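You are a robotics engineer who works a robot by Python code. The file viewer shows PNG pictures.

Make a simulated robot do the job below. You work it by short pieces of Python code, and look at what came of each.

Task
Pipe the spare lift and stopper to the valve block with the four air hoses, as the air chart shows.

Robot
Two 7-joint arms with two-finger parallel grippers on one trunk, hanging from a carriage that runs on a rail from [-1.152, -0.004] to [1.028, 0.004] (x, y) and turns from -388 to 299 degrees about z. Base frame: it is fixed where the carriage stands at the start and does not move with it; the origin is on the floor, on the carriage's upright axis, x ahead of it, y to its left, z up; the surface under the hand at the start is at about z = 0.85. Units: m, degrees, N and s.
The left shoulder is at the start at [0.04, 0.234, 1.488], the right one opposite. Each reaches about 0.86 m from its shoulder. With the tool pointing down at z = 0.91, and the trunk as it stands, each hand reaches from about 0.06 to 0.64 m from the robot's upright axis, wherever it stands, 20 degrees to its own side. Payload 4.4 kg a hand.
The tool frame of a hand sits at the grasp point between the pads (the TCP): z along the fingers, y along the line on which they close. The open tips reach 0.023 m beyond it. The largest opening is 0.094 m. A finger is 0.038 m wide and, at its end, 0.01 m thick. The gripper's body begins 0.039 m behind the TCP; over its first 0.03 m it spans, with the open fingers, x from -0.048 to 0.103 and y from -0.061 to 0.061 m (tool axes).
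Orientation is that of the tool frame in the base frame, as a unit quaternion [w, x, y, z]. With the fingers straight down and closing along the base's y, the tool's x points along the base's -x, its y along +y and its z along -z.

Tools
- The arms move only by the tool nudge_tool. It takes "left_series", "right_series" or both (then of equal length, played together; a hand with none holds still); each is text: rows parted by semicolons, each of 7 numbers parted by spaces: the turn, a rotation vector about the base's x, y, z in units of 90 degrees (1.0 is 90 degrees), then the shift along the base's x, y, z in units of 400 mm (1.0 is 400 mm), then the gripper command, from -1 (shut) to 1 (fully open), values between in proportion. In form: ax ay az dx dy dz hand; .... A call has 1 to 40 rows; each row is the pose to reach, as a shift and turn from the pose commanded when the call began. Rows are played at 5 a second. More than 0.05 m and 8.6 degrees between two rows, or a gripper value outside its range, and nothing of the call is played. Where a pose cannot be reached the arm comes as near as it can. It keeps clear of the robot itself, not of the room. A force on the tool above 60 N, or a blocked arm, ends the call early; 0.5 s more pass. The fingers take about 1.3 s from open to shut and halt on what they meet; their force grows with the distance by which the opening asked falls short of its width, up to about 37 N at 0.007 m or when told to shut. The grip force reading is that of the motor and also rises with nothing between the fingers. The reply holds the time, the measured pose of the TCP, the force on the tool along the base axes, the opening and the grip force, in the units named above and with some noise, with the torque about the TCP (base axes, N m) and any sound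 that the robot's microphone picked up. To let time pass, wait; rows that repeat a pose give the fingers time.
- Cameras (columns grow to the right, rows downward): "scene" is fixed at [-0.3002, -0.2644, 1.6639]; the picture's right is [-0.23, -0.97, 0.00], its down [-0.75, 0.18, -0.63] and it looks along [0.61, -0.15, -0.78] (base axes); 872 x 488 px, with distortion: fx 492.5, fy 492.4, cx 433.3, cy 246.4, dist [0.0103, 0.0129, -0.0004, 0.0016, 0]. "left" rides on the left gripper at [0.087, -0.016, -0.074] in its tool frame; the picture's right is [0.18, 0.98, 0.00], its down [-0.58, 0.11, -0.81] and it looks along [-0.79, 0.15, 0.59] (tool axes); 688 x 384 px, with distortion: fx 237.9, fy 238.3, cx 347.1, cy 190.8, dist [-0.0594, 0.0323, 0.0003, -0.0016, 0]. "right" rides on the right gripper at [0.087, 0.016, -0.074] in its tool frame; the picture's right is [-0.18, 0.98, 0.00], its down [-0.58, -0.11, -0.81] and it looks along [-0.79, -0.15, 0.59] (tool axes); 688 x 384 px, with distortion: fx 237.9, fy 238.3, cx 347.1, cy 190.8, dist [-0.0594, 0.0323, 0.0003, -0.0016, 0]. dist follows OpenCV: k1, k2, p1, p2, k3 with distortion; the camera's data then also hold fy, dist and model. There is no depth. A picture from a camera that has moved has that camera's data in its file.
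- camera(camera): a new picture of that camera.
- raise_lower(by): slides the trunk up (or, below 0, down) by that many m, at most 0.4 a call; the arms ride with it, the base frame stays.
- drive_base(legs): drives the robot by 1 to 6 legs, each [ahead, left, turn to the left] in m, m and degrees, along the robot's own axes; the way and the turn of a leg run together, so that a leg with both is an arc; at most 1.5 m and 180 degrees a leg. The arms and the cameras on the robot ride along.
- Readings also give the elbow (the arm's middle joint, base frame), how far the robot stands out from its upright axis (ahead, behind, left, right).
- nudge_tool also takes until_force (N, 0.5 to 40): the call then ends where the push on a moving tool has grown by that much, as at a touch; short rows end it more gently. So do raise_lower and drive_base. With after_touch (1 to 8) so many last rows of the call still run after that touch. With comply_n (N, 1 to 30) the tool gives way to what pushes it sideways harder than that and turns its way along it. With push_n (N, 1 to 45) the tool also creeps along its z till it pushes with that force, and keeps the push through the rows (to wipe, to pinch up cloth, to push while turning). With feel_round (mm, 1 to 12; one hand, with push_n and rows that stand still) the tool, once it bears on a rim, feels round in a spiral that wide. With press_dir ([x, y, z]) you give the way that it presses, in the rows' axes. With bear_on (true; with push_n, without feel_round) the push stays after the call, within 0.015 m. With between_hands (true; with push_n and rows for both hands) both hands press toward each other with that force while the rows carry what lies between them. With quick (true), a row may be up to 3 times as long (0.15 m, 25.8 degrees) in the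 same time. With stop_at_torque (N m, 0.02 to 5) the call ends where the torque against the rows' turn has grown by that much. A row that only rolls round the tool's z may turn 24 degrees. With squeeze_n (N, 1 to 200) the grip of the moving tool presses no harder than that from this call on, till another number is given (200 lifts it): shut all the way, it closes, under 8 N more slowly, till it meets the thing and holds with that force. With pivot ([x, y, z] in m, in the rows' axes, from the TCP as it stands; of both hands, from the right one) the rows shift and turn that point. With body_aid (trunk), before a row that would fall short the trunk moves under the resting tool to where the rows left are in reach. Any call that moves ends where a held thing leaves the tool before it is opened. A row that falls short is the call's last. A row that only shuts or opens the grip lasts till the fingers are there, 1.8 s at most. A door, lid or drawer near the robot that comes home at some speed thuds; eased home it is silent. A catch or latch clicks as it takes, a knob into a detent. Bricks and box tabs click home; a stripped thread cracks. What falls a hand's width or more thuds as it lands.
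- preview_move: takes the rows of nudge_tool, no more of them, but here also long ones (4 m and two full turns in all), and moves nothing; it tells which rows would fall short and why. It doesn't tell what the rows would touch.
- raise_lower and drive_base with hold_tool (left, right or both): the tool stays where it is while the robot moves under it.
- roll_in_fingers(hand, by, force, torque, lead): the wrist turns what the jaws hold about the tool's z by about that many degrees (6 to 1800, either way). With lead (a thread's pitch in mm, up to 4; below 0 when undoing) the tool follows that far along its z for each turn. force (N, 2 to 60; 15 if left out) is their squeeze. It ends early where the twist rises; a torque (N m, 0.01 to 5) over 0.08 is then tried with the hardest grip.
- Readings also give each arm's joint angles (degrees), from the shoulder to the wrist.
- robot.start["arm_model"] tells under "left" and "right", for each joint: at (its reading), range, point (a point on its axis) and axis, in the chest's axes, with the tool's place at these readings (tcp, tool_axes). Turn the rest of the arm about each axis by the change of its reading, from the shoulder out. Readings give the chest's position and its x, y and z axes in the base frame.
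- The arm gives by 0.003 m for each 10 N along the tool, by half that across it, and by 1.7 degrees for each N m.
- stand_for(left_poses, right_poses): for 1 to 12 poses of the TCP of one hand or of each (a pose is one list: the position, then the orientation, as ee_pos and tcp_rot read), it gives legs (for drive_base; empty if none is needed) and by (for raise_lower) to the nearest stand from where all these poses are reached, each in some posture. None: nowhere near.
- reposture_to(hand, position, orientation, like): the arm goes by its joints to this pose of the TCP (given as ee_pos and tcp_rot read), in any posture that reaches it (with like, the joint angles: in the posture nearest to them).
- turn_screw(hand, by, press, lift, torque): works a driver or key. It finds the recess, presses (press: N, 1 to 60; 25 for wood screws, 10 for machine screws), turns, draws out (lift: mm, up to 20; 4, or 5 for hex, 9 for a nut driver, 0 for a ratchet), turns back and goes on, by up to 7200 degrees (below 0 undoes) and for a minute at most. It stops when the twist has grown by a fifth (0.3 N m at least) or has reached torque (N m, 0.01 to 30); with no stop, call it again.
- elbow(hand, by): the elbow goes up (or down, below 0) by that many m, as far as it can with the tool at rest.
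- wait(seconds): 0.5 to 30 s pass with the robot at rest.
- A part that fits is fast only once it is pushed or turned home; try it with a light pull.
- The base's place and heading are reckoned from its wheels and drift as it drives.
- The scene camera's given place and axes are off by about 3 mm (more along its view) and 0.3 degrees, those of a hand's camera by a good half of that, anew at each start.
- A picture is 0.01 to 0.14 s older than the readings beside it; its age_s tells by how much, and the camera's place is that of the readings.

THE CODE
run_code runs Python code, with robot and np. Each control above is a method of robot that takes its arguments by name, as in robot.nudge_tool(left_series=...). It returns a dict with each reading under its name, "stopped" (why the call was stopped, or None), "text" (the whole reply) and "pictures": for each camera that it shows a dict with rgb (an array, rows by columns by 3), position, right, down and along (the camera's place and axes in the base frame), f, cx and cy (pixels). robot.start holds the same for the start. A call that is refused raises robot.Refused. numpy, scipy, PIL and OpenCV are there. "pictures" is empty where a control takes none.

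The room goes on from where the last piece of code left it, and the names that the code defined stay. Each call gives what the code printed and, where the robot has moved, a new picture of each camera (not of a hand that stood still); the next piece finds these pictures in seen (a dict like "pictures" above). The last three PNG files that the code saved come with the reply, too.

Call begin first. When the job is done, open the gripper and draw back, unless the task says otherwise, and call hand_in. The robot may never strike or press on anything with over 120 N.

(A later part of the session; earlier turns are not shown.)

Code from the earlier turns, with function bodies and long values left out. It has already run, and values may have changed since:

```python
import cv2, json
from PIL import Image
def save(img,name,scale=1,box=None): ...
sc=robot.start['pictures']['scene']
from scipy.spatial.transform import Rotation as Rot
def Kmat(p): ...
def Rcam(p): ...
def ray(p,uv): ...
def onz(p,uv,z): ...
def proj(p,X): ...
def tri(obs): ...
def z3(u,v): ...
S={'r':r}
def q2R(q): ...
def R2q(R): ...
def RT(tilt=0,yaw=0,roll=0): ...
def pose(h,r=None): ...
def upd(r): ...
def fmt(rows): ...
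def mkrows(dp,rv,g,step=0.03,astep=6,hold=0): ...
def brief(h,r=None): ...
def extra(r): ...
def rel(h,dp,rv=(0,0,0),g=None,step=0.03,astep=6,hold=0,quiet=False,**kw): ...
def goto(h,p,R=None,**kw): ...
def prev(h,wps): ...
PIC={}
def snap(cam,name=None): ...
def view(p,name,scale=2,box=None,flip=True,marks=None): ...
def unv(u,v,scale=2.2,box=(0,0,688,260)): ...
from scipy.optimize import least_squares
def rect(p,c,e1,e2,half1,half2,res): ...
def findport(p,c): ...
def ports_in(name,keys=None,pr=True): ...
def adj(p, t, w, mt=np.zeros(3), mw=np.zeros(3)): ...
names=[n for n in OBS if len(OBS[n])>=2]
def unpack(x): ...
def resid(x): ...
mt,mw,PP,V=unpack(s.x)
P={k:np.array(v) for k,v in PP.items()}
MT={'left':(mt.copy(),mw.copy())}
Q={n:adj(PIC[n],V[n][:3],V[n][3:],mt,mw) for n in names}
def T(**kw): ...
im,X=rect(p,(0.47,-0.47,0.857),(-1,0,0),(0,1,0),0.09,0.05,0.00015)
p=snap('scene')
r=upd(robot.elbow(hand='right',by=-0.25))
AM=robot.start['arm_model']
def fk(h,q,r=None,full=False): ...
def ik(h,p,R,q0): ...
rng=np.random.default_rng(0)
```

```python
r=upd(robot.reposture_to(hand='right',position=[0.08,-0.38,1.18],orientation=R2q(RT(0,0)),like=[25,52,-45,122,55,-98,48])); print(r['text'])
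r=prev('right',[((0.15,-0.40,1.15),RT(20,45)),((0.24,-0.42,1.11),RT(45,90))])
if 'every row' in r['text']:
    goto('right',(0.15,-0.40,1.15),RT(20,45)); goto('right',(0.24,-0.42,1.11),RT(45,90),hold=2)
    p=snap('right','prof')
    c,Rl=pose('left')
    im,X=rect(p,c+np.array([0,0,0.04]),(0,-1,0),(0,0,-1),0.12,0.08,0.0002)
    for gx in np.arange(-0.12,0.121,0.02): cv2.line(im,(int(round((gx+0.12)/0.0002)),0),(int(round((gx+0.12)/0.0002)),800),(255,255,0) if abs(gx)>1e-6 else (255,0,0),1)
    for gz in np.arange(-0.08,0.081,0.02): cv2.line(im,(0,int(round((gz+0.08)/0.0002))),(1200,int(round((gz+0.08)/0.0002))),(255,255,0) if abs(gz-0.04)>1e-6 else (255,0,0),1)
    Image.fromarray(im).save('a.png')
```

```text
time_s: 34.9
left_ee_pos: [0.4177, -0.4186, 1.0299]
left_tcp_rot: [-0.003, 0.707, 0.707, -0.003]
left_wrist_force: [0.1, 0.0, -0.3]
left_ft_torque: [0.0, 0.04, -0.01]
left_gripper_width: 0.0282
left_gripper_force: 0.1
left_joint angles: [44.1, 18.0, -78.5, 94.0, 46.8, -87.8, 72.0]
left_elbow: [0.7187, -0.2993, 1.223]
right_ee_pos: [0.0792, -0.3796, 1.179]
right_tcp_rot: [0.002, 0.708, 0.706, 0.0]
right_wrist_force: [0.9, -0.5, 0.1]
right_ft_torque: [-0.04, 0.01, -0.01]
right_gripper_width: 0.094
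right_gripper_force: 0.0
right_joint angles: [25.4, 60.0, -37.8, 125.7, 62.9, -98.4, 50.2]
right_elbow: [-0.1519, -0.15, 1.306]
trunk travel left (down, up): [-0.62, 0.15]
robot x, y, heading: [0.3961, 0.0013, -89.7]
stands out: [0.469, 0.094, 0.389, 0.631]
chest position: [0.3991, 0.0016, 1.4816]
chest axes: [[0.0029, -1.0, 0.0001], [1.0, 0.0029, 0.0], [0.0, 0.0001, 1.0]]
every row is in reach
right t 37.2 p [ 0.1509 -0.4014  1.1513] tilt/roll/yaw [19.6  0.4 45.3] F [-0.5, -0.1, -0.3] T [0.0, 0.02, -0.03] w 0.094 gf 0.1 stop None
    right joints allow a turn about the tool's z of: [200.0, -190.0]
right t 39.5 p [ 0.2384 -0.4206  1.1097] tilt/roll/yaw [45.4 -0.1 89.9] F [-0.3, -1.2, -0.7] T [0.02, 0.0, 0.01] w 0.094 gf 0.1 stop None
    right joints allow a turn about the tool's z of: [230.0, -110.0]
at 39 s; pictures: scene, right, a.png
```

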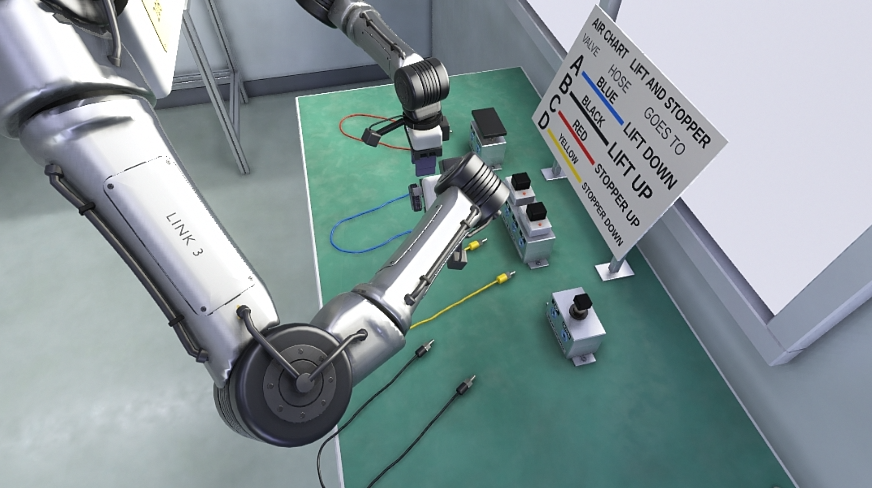

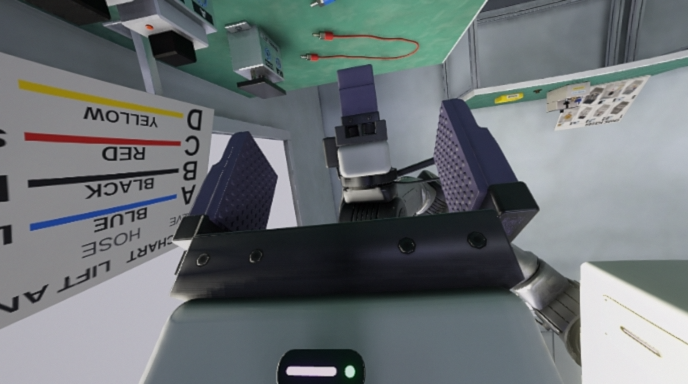

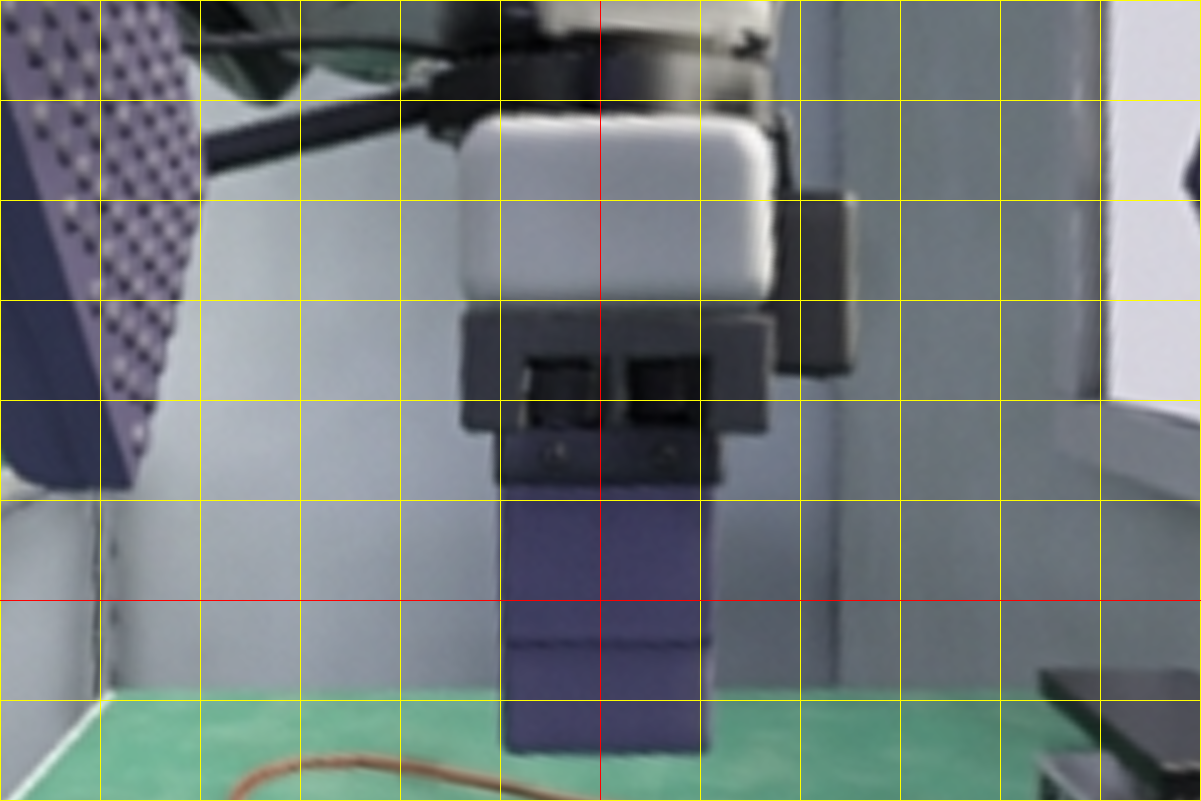

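```python
def z4(u,v): return (350+(u+.5)/4-.5,150+(v+.5)/4-.5)
for nm,uv in dict(bfl=(596,127),bfr=(706,368),bbr=(821,348)).items(): print(nm,onz(sc,z4(*uv),0.918))
for uv in [(645,97),(702,88),(721,122),(662,132),(705,220),(768,208),(787,245),(724,255)]: print(uv,onz(sc,z4(*uv),0.96),onz(sc,z4(*uv),0.965))
view(PIC['w2'],'a.png',6,(0,130,200,230)); view(PIC['w3'],'b.png',6,(20,150,220,250)); view(PIC['prof'],'c.png',5,(100,0,340,110))
```

```text
bfl [ 0.4351 -0.5872  0.918 ]
bfr [ 0.2594 -0.586   0.918 ]
bbr [ 0.2583 -0.6458  0.918 ]
(645, 97) [ 0.4093 -0.601   0.96  ] [ 0.4042 -0.5986  0.965 ]
(702, 88) [ 0.4088 -0.6323  0.96  ] [ 0.4038 -0.6297  0.965 ]
(721, 122) [ 0.3821 -0.6329  0.96  ] [ 0.3773 -0.6303  0.965 ]
(662, 132) [ 0.3822 -0.6008  0.96  ] [ 0.3774 -0.5985  0.965 ]
(705, 220) [ 0.3178 -0.6005  0.96  ] [ 0.3134 -0.5981  0.965 ]
(768, 208) [ 0.3183 -0.6338  0.96  ] [ 0.3139 -0.6311  0.965 ]
(787, 245) [ 0.2925 -0.6335  0.96  ] [ 0.2883 -0.6309  0.965 ]
(724, 255) [ 0.2934 -0.6013  0.96  ] [ 0.2892 -0.5989  0.965 ]
at 39 s; pictures: a.png, b.png, c.png
```

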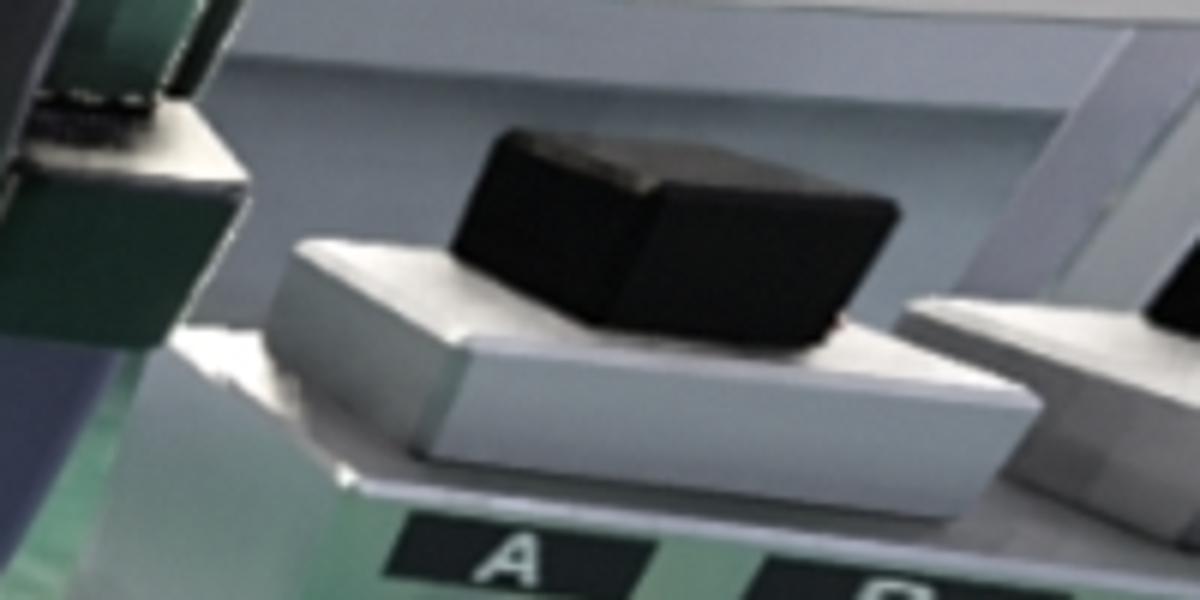

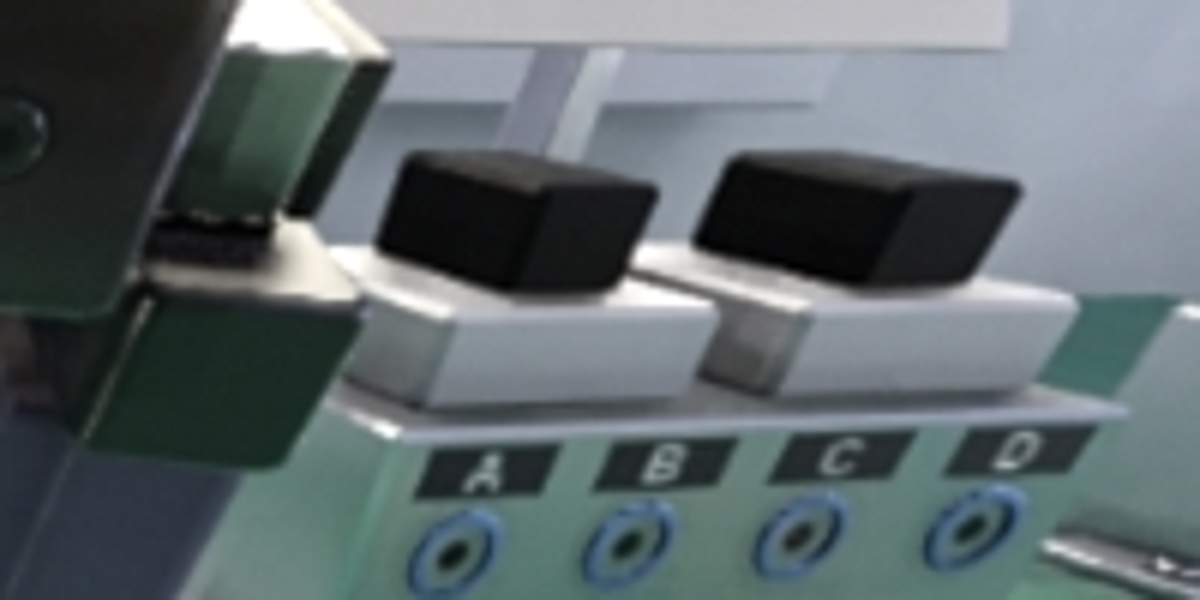

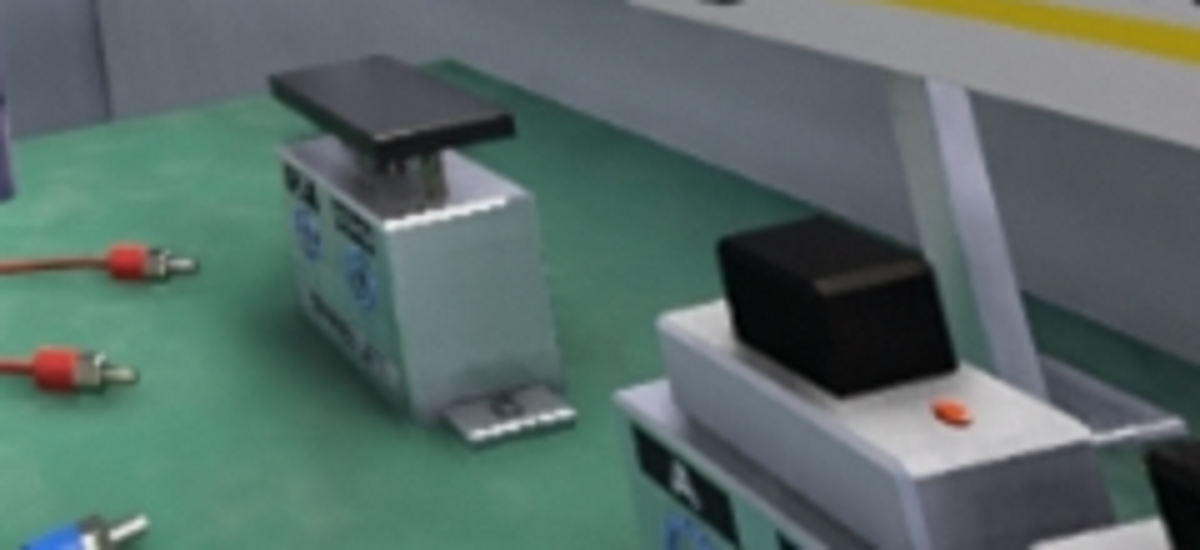

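```python
wp=[((0.12,-0.36,1.12),RT(10,40)),((0.02,-0.22,1.08),RT(0,-10)),((-0.02,-0.10,1.05),RT(0,-50))]
r=prev('right',wp)
if 'every row' in r['text']:
    for pp,R in wp: r=goto('right',pp,R,step=0.04,astep=8)
    print(r['text'])
goto('left',(0.43,-0.49,0.94),RT(6,0),g=-0.1,hold=2)
p=snap('left','b2a')
im,X=rect(p,(0.43,-0.485,0.857),(-1,0,0),(0,1,0),0.04,0.04,0.0001); Image.fromarray(im).save('a.png')
```

```text
every row is in reach
right t 41.5 p [ 0.121  -0.3579  1.1195] tilt/roll/yaw [ 9.9  0.3 39.7] F [0.3, 1.2, -0.6] T [-0.02, 0.04, -0.03] w 0.094 gf 0.1 stop None
    right joints allow a turn about the tool's z of: [200.0, -200.0]
right t 43.3 p [ 0.0218 -0.2204  1.08  ] tilt/roll/yaw [  0.1  -0.5 -10.1] F [0.6, 0.1, 0.7] T [0.01, 0.0, 0.01] w 0.094 gf 0.0 stop None
    right joints allow a turn about the tool's z of: [170.0, -240.0]
right t 44.8 p [-0.0209 -0.1     1.0504] tilt/roll/yaw [ -0.4  -0.  -49.8] F [-0.8, 0.6, -0.6] T [0.0, 0.0, -0.02] w 0.094 gf 0.1 stop None
    right joints allow a turn about the tool's z of: [40.0, -320.0]
time_s: 44.8
left_ee_pos: [0.4179, -0.4187, 1.0299]
left_tcp_rot: [-0.003, 0.707, 0.707, -0.003]
left_wrist_force: [0.2, 1.7, -0.9]
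left_ft_torque: [-0.01, 0.02, -0.01]
left_gripper_width: 0.0282
left_gripper_force: 0.0
left_joint angles: [44.1, 18.0, -78.5, 94.0, 46.8, -87.8, 72.0]
left_elbow: [0.7187, -0.2993, 1.223]
right_ee_pos: [-0.0209, -0.1, 1.0504]
right_tcp_rot: [-0.001, 0.939, 0.344, 0.003]
right_wrist_force: [-0.8, 0.6, -0.6]
right_ft_torque: [0.0, 0.0, -0.02]
right_gripper_width: 0.094
right_gripper_force: 0.1
right_joint angles: [-21.0, 94.1, -57.7, 134.3, 17.6, -41.5, 129.0]
right_elbow: [-0.2119, -0.0595, 1.4727]
right joints allow a turn about the tool's z of: [40.0, -320.0]
trunk travel left (down, up): [-0.62, 0.15]
robot x, y, heading: [0.3961, 0.0013, -89.7]
stands out: [0.469, 0.094, 0.39, 0.682]
chest position: [0.3992, 0.0016, 1.4817]
chest axes: [[0.003, -1.0, 0.0001], [1.0, 0.003, 0.0], [0.0, 0.0001, 1.0]]
left t 46.3 p [ 0.4297 -0.4894  0.9403] tilt/roll/yaw [5.9 0.1 0.2] F [0.4, 1.0, -0.3] T [0.05, 0.02, 0.01] w 0.042 gf 0.2 stop None
    left joints allow a turn about the tool's z of: [250.0, -140.0]
at 46 s; pictures: scene, right, left, a.png
```

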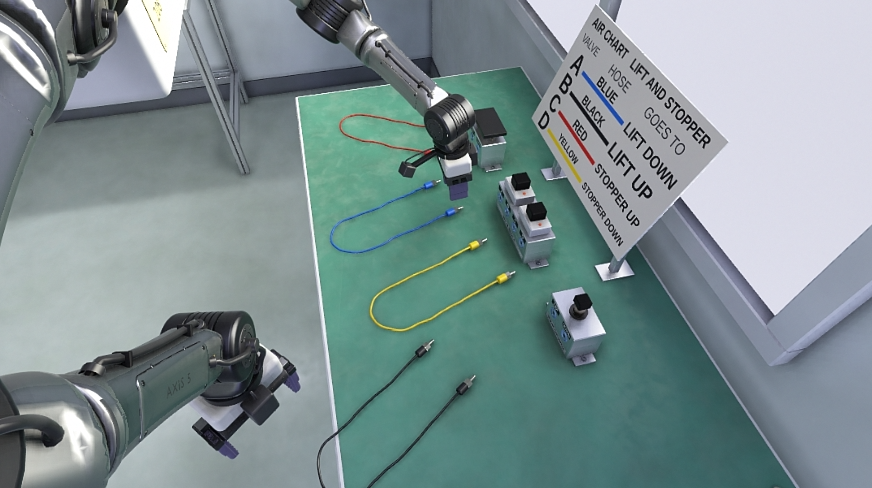

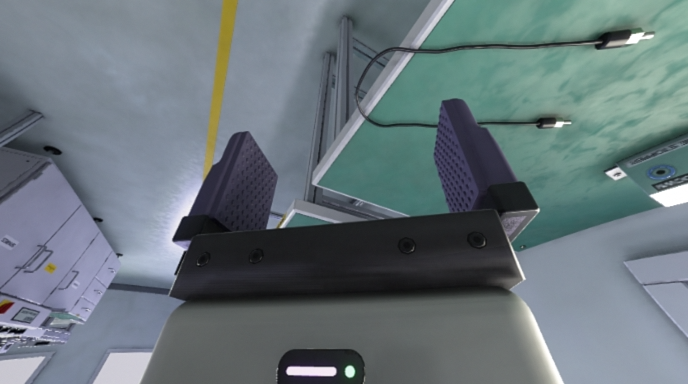

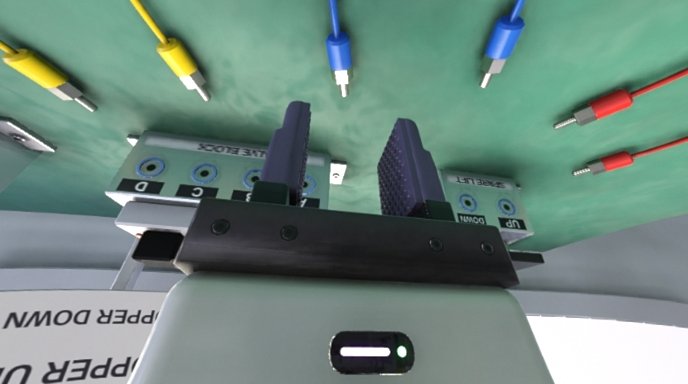

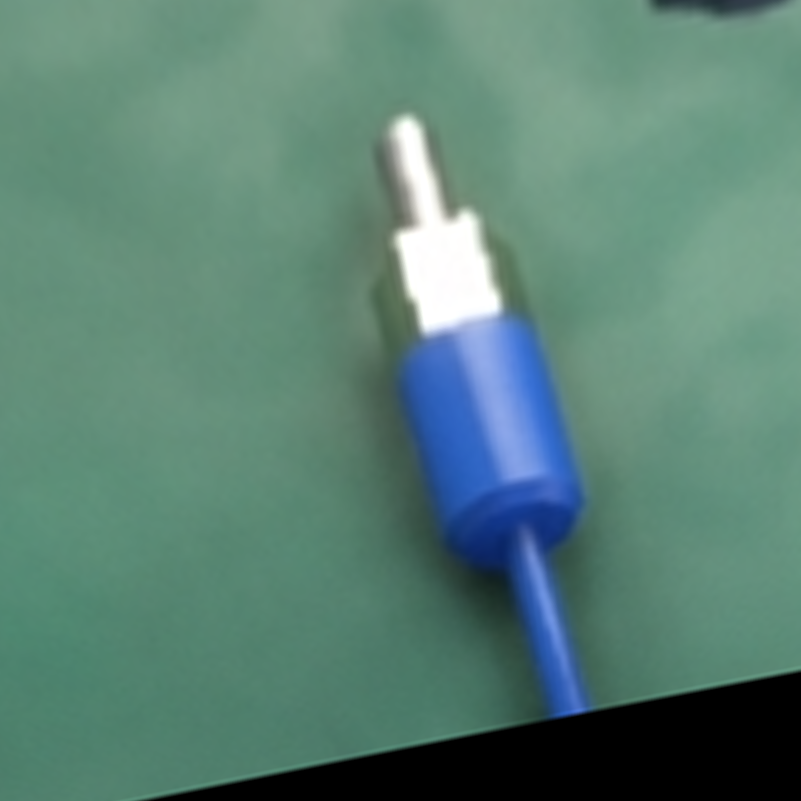

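```python
TILT=6
def cal(p): return adj(p,np.zeros(3),np.zeros(3),*MT['left'])
def dirv(yaw): a=np.radians(yaw); return np.array([np.sin(a),-np.cos(a),0])
def pick_px(c,tip,back,half=0.04,res=0.0001):
    f=lambda uv: np.array([c[0]-(uv[0]*res-half),c[1]+(uv[1]*res-half),c[2]])
    t,b=f(tip),f(back); d=t-b; yaw=np.degrees(np.arctan2(d[0],-d[1])); print('back',b,'yaw',round(yaw,1),'len',np.linalg.norm(d)); return b,yaw
def plugmodel(b,d):
    d=np.array(d)/np.linalg.norm(d); u=np.cross(d,[0,0,1.]);u/=np.linalg.norm(u);v=np.cross(u,d); a=np.linspace(0,2*np.pi,25)
    return [b+s*d+r*(np.outer(np.cos(a),u)+np.outer(np.sin(a),v)) for s,r in[(0,0.007),(0.018,0.007),(0.028,0.0075),(0.042,0.003)]]
def overlay(p,curves,name,scale=6,half=(80,60),c=None):
    uvs=[proj(p,cv) for cv in curves]; c=np.mean(np.concatenate(uvs),0) if c is None else c
    box=(int(c[0]-half[0]),int(c[1]-half[1]),int(c[0]+half[0]),int(c[1]+half[1]))
    im=Image.fromarray(p['rgb'].astype(np.uint8)).crop(box); im=np.array(im.resize((im.width*scale,im.height*scale),Image.BICUBIC))
    for uv in uvs:
        pts=((uv+0.5-np.array(box[:2]))*scale-0.5); cv2.polylines(im,[np.round(pts*16).astype(np.int32)],False,(255,0,255),1,cv2.LINE_AA,4)
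    im=im[::-1,::-1]
    if name: Image.fromarray(im).save(name)
    return im
b,yaw=pick_px((0.43,-0.485,0.857),(406,140),(518,527))
g=b-0.003*dirv(yaw)
goto('left',(g[0],g[1],0.90),RT(TILT,yaw),g=-0.2,hold=2)
p=cal(snap('left','b2b'))
overlay(p,plugmodel(b,dirv(yaw)),'a.png')
im,X=rect(p,(0.43,-0.485,0.857),(-1,0,0),(0,1,0),0.04,0.04,0.0001); Image.fromarray(im).save('b.png')
```

```text
back [ 0.4182 -0.4723  0.857 ] yaw 16.1 len 0.04028808756940444
left t 47.6 p [ 0.4168 -0.4703  0.8999] tilt/roll/yaw [ 5.8 -0.2 16.1] F [0.8, 1.2, -0.6] T [-0.01, -0.03, 0.01] w 0.0372 gf 0.0 stop None
    left joints allow a turn about the tool's z of: [270.0, -120.0]
at 48 s; pictures: scene, left, a.png, b.png
```

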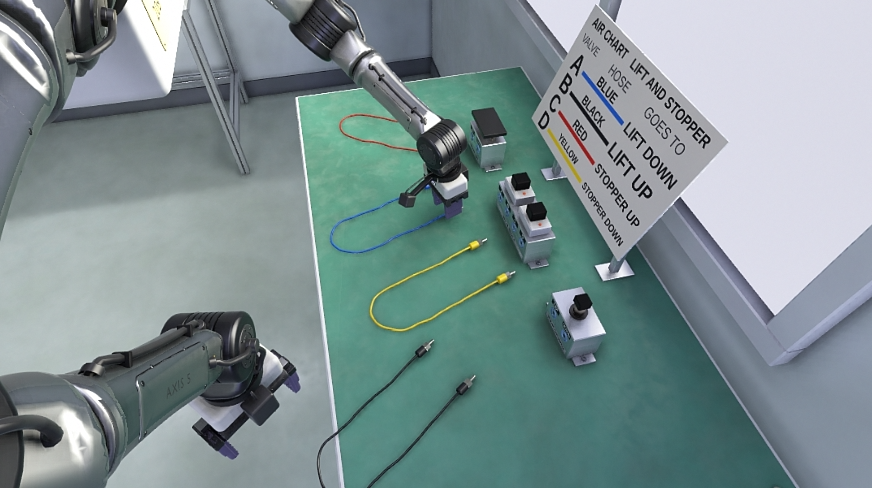

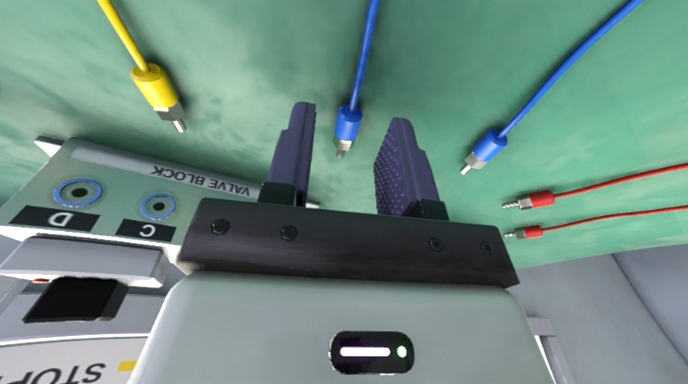

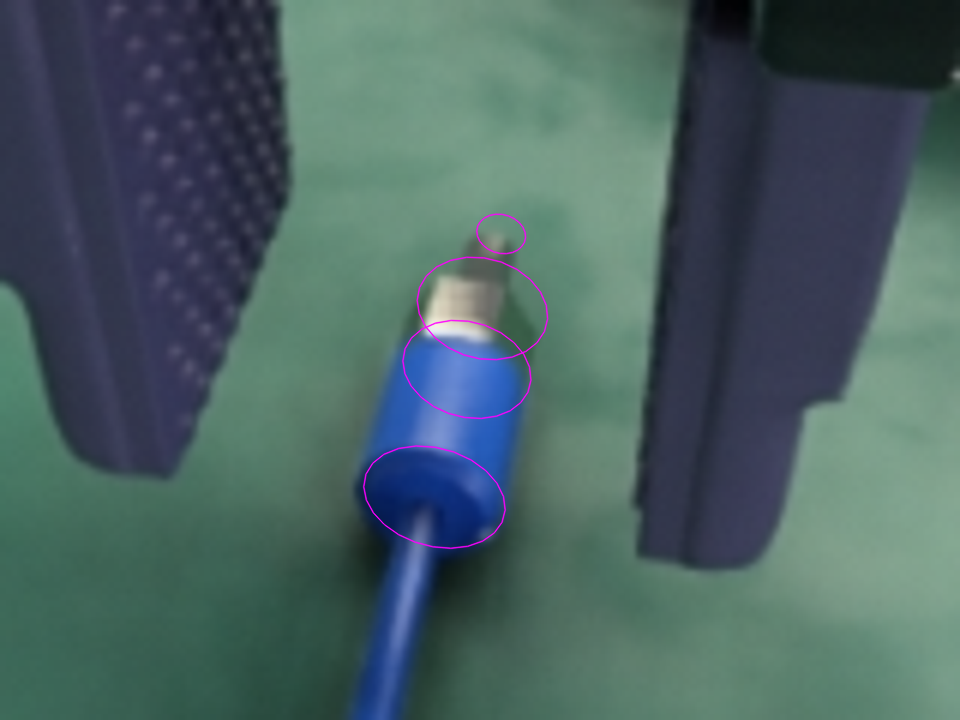

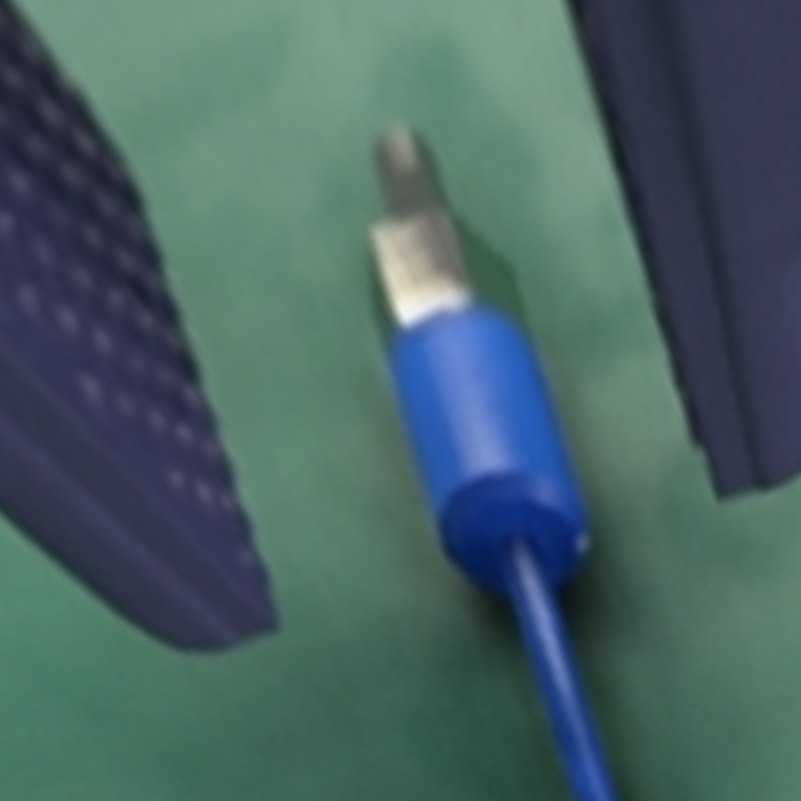

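```python
b,yaw=pick_px((0.43,-0.485,0.857),(400,148),(515,535))
g=b-0.003*dirv(yaw)
goto('left',(g[0],g[1],0.882),RT(TILT,yaw),hold=1)
r=rel('left',(0,0,-0.012),step=0.001,until_force=2.5)
p=cal(snap('left','b2c')); overlay(p,plugmodel(b,dirv(yaw)),'a.png')
```

```text
back [ 0.4185 -0.4715  0.857 ] yaw 16.5 len 0.04037251540342763
left t 48.5 p [ 0.4188 -0.4703  0.8819] tilt/roll/yaw [ 6.1  0.3 16.3] F [-0.2, -0.6, 0.6] T [0.05, 0.0, -0.02] w 0.0372 gf 0.1 stop None
    left joints allow a turn about the tool's z of: [270.0, -120.0]
left t 50.8 p [ 0.4188 -0.4692  0.8746] tilt/roll/yaw [ 6.1  0.1 16.1] F [-0.9, -0.2, -0.3] T [0.0, 0.01, 0.02] w 0.0372 gf 0.0 stop stopped in row 9 (left hand): the force on the tool changed by as much as was asked; the commanded pose now lies on the row's line, as far along as the tool got
    left joints allow a turn about the tool's z of: [270.0, -120.0] | stopped in row 9 (left hand): the force on the tool changed by as much as was asked; the commanded pose now lies on the row's line, as far along as the tool got
at 51 s; pictures: scene, left, a.png
```

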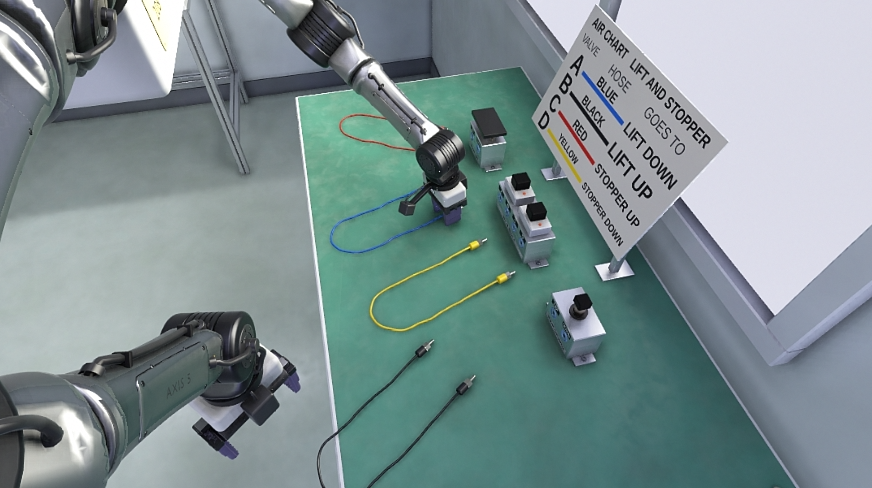

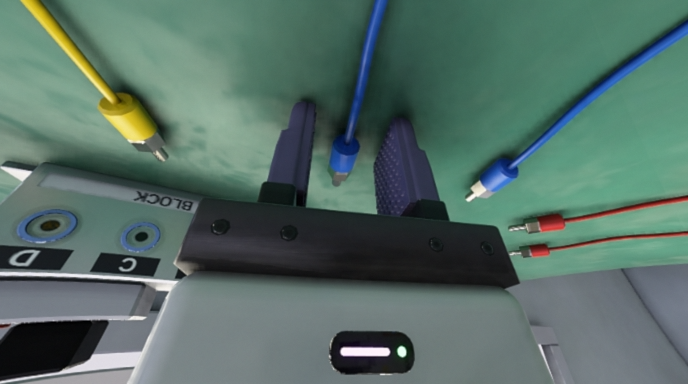

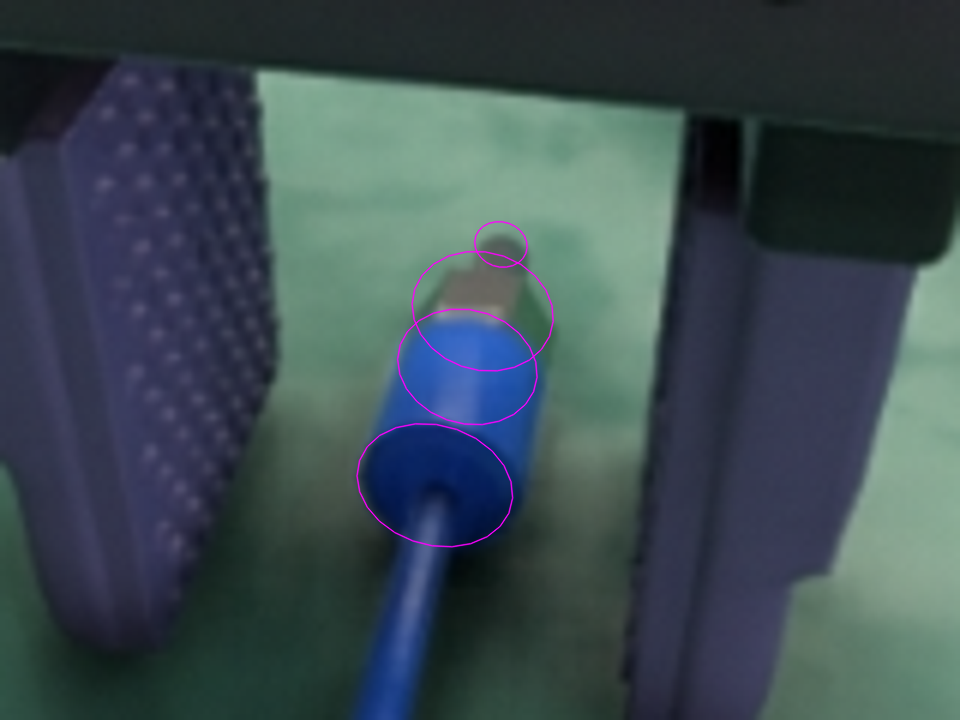

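```python
rel('left',-0.0015*dirv(yaw)+np.array([0,0,0.0005]),hold=1)
p0=cal(snap('left','b2d'))
rel('left',(0,0,0),g=-1,hold=2)
p1=cal(snap('left','b2e'))
rel('left',(0,0,0.035),step=0.01,hold=1)
p2=cal(snap('left','b2f'))
def crop(p,box=(290,110,400,220),s=5):
    im=Image.fromarray(p['rgb'].astype(np.uint8)).crop(box); return np.array(im.resize((im.width*s,im.height*s),Image.BICUBIC))[::-1,::-1]
Image.fromarray(np.hstack([crop(q) for q in(p0,p1,p2)])).save('a.png')
```

```text
left t 51.3 p [ 0.4183 -0.4669  0.8757] tilt/roll/yaw [ 6.2  0.2 16.1] F [0.0, -0.6, -0.2] T [-0.02, 0.02, 0.0] w 0.0372 gf 0.0 stop None
    left joints allow a turn about the tool's z of: [270.0, -120.0]
left t 52.7 p [ 0.4183 -0.467   0.8757] tilt/roll/yaw [ 6.4  0.1 16.7] F [-0.1, 0.5, 0.0] T [-0.01, 0.0, 0.0] w 0.0134 gf 37.5 stop None
    left joints allow a turn about the tool's z of: [270.0, -120.0]
left t 53.9 p [ 0.4183 -0.468   0.9112] tilt/roll/yaw [ 6.3  0.2 16.7] F [0.2, -0.5, -0.6] T [0.03, -0.01, -0.07] w 0.0134 gf 37.0 stop None
    left joints allow a turn about the tool's z of: [270.0, -120.0]
at 54 s; pictures: scene, left, a.png
```

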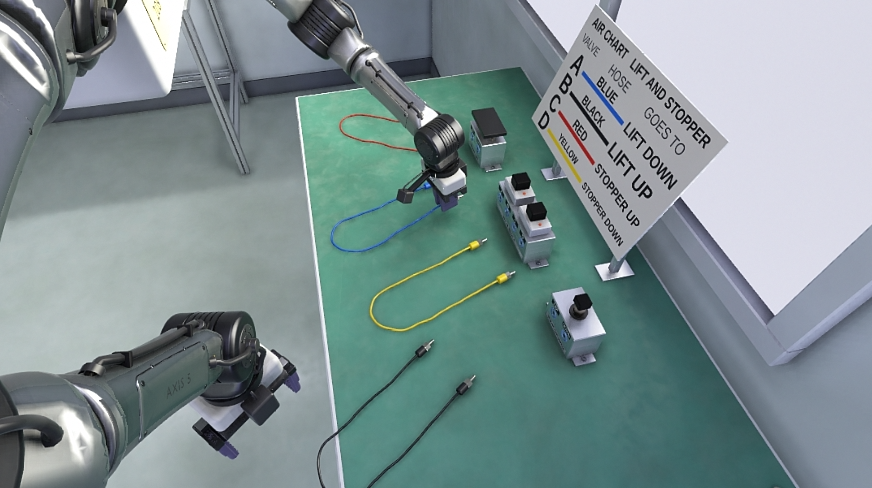

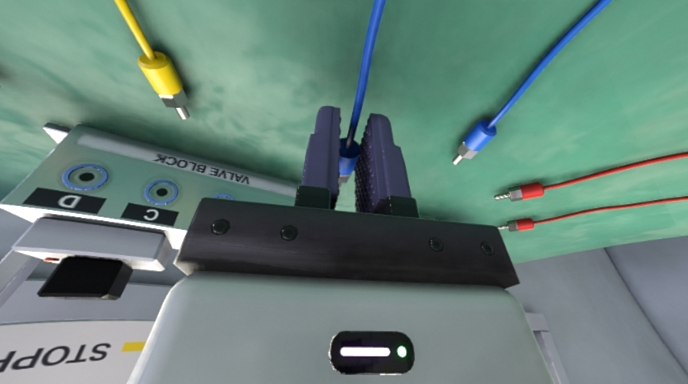

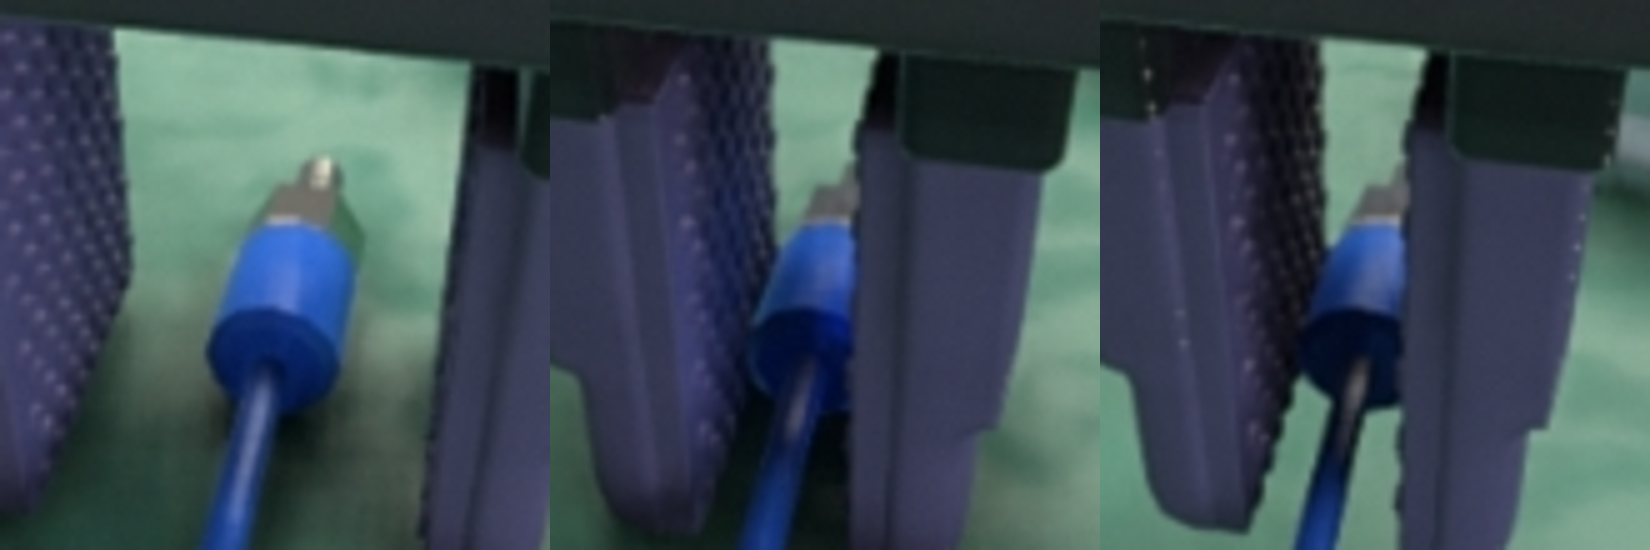

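```python
YAW0=0.2
def locate(name,keys=None,pr=True):
    # pose error of this picture, from the ports it shows: true = reading + t
    p=cal(PIC[name]); PIC['_']=p; o=ports_in('_',keys,pr=False); ks=list(o)
    if len(ks)<1: print('no ports'); return None,p
    def f(x):
        q=adj(p,x[:3],x[3:]); return np.concatenate([((proj(q,np.array([P[k] for k in ks]))-np.array([o[k]['hole'] for k in ks]))/0.15).ravel(),x[:3]/0.004,x[3:]/np.radians([0.05,0.05,0.15])])
    s=least_squares(f,np.zeros(6),x_scale=0.001,loss='soft_l1'); sd=np.sqrt(np.diag(np.linalg.inv(s.jac.T@s.jac)))
    if pr: print('locate',ks,'t mm',np.round(s.x[:3]*1000,2),'w',np.round(np.degrees(s.x[3:]),2),'sd',np.round(sd[:3]*1000,2),'maxres px',np.round(np.abs(s.fun[:2*len(ks)]).max()*0.15,2))
    return s.x,adj(p,s.x[:3],s.x[3:])
# plug in tool frame
def setplug(fwd_back,up):
    Rg=RT(TILT,0); H['back']=Rg.T@np.array([0,-fwd_back,up]); H['dir']=Rg.T@np.array([0,-1.,0]); H['tip']=H['back']+0.0404*H['dir']
H={}
setplug(0.0044,-0.019)
def held(p): return plugmodel(p['tcp']+p['R']@H['back'],p['R']@H['dir'])
def plugmodel(b,d):
    d=np.array(d)/np.linalg.norm(d); u=np.cross(d,[0,0,1.]);u/=np.linalg.norm(u);v=np.cross(u,d); a=np.linspace(0,2*np.pi,25)
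    return [b+s*d+r*(np.outer(np.cos(a),u)+np.outer(np.sin(a),v)) for s,r in[(0,0.007),(0.0165,0.007),(0.0404,0.003)]]
def portcurves(k):
    a=np.linspace(0,2*np.pi,25); return [P[k]+r*np.stack([np.cos(a),0*a,np.sin(a)],1) for r in(0.0033,0.0105)]
Rg=RT(TILT,YAW0)
tgt=P['A']+np.array([0,0.012,0])-Rg@H['tip']
goto('left',tgt+np.array([0,0.02,0.003]),Rg,step=0.015)
goto('left',tgt,Rg,step=0.01,hold=2)
snap('left','A0'); x,q=locate('A0')
print('tip-port',(q['tcp']+q['R']@H['tip']-P['A'])*1000)
i0=overlay(p0,held(p0),None,6,(60,60),c=(345,165)); i1=overlay(q,held(q)+portcurves('A'),None,6,(60,60),c=(345,165))
Image.fromarray(np.hstack([i0,i1])).save('a.png')
```

```text
left t 55.1 p [ 0.406  -0.5117  0.9116] tilt/roll/yaw [ 6.1 -0.3 -0.1] F [0.5, -0.5, -0.3] T [-0.03, 0.04, 0.0] w 0.0134 gf 36.9 stop None
    left joints allow a turn about the tool's z of: [240.0, -140.0]
left t 56.2 p [ 0.4063 -0.5319  0.9118] tilt/roll/yaw [ 6.1 -0.2  0.6] F [-0.1, 0.5, 0.0] T [-0.05, -0.03, 0.03] w 0.0134 gf 37.1 stop None
    left joints allow a turn about the tool's z of: [230.0, -140.0]
locate ['LU', 'LD', 'B', 'C', 'D'] t mm [-0.39 -0.02  0.1 ] w [ 0.   -0.01  0.06] sd [0.14 0.1  0.09] maxres px 0.04
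tip-port [ 0.3311 12.189   1.8211]
at 56 s; pictures: scene, left, a.png
```

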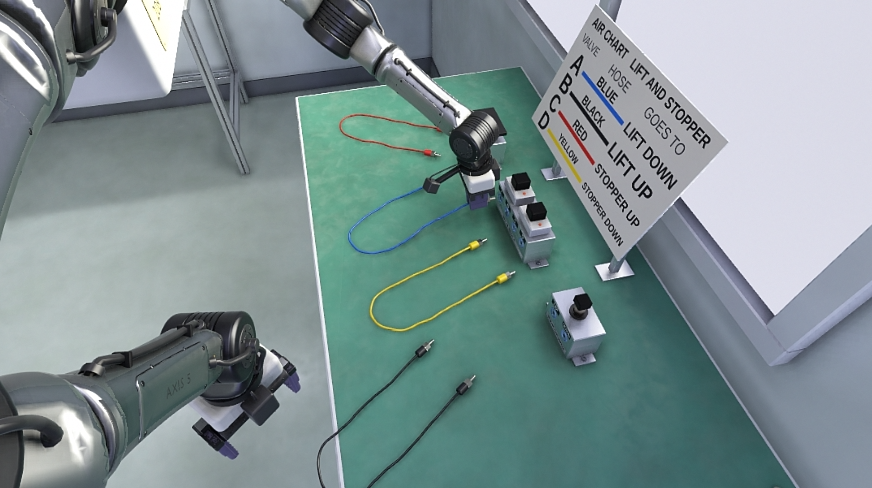

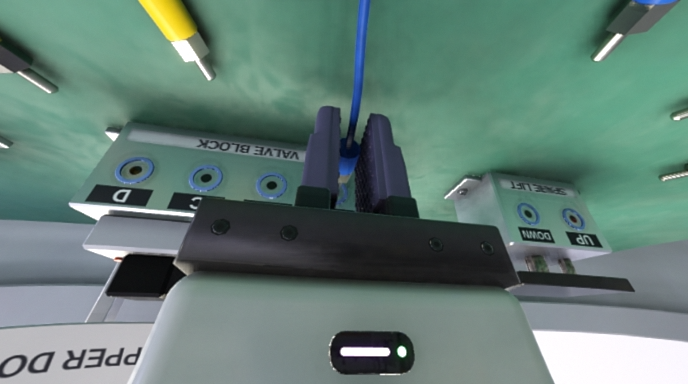

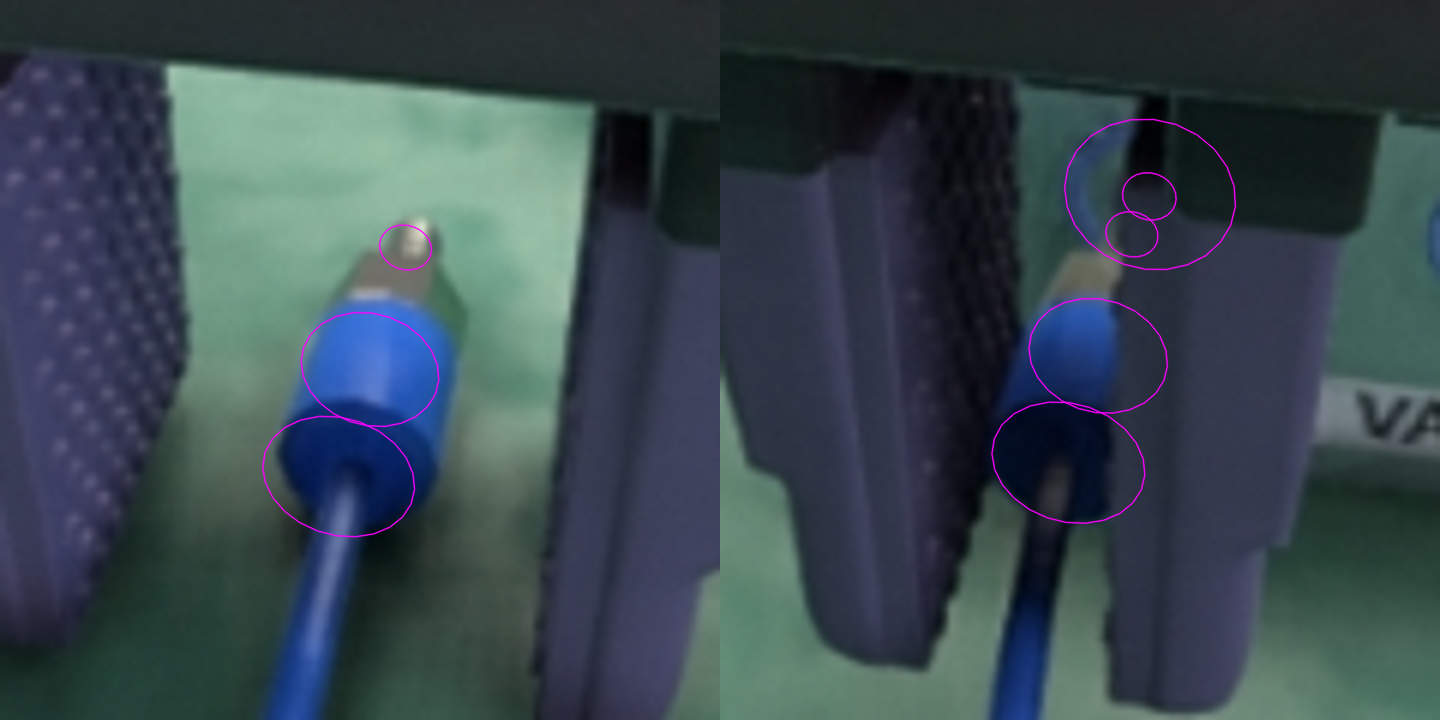

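```python
offs=[];rots=[]
for n,p in PIC.items():
    if n in('_','prof'): continue
    Rc=Rcam(p); offs.append(Rc.T@(p['tcp']-p['position'])); rots.append(Rot.from_matrix(Rc.T@p['R']))
    print(n,np.round(offs[-1]*1000,1),np.round(rots[-1].as_rotvec(degrees=True),2))
OFF=np.median(offs,0); RCT=Rot.from_rotvec(np.median([r.as_rotvec() for r in rots],0)).as_matrix()
print(OFF, -RCT.T@OFF, RCT)
```

```text
v1 [  1.1  -8.7 115.5] [ 44.55  36.98 -73.13]
v2 [  1.1  -7.7 115.9] [ 44.78  36.89 -73.04]
w0 [ -0.5  -9.8 114.7] [ 44.66  37.02 -73.06]
w1 [ -1.1  -7.8 113.4] [ 44.68  37.02 -73.05]
w2 [ -0.3  -7.8 115.2] [ 44.72  37.03 -73.11]
w3 [ -0.2  -9.4 115. ] [ 44.71  37.04 -73.07]
x0 [  0.2  -7.8 113.4] [ 44.64  37.03 -73.2 ]
x1 [ -0.1  -9.  113.4] [ 44.53  37.14 -73.09]
x2 [ -0.4  -7.5 114.9] [ 44.5   36.97 -73.17]
x3 [ -0.7  -9.9 114.4] [ 44.57  36.95 -73.15]
x4 [  1.3 -10.6 113.9] [ 44.63  37.07 -72.95]
x5 [ -0.8  -9.9 114.5] [ 44.68  37.01 -73.09]
x6 [ -0.5  -9.2 114. ] [ 44.69  36.99 -73.16]
x7 [  0.5  -8.6 113.8] [ 44.67  37.1  -72.96]
b2a [  0.4 -10.8 114.7] [ 44.68  37.01 -73.24]
b2b [  0.   -8.3 112.4] [ 44.63  37.01 -72.9 ]
b2c [  0.9  -9.4 114. ] [ 44.73  37.03 -72.92]
b2d [  1.   -9.7 114. ] [ 44.85  37.02 -72.98]
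b2e [ -0.6  -8.4 113.5] [ 44.51  36.86 -73.06]
b2f [  0.6  -8.3 114.6] [ 44.56  37.16 -73.15]
A0 [  0.   -8.4 113.4] [ 44.45  37.09 -73.18]
[ 0.     -0.0087  0.114 ] [ 0.0853 -0.0161 -0.0745] [[ 0.1845  0.9828 -0.0005]
 [-0.5811  0.1087 -0.8065]
 [-0.7926  0.1492  0.5912]]
at 56 s; pictures: none, as the robot has not moved
```

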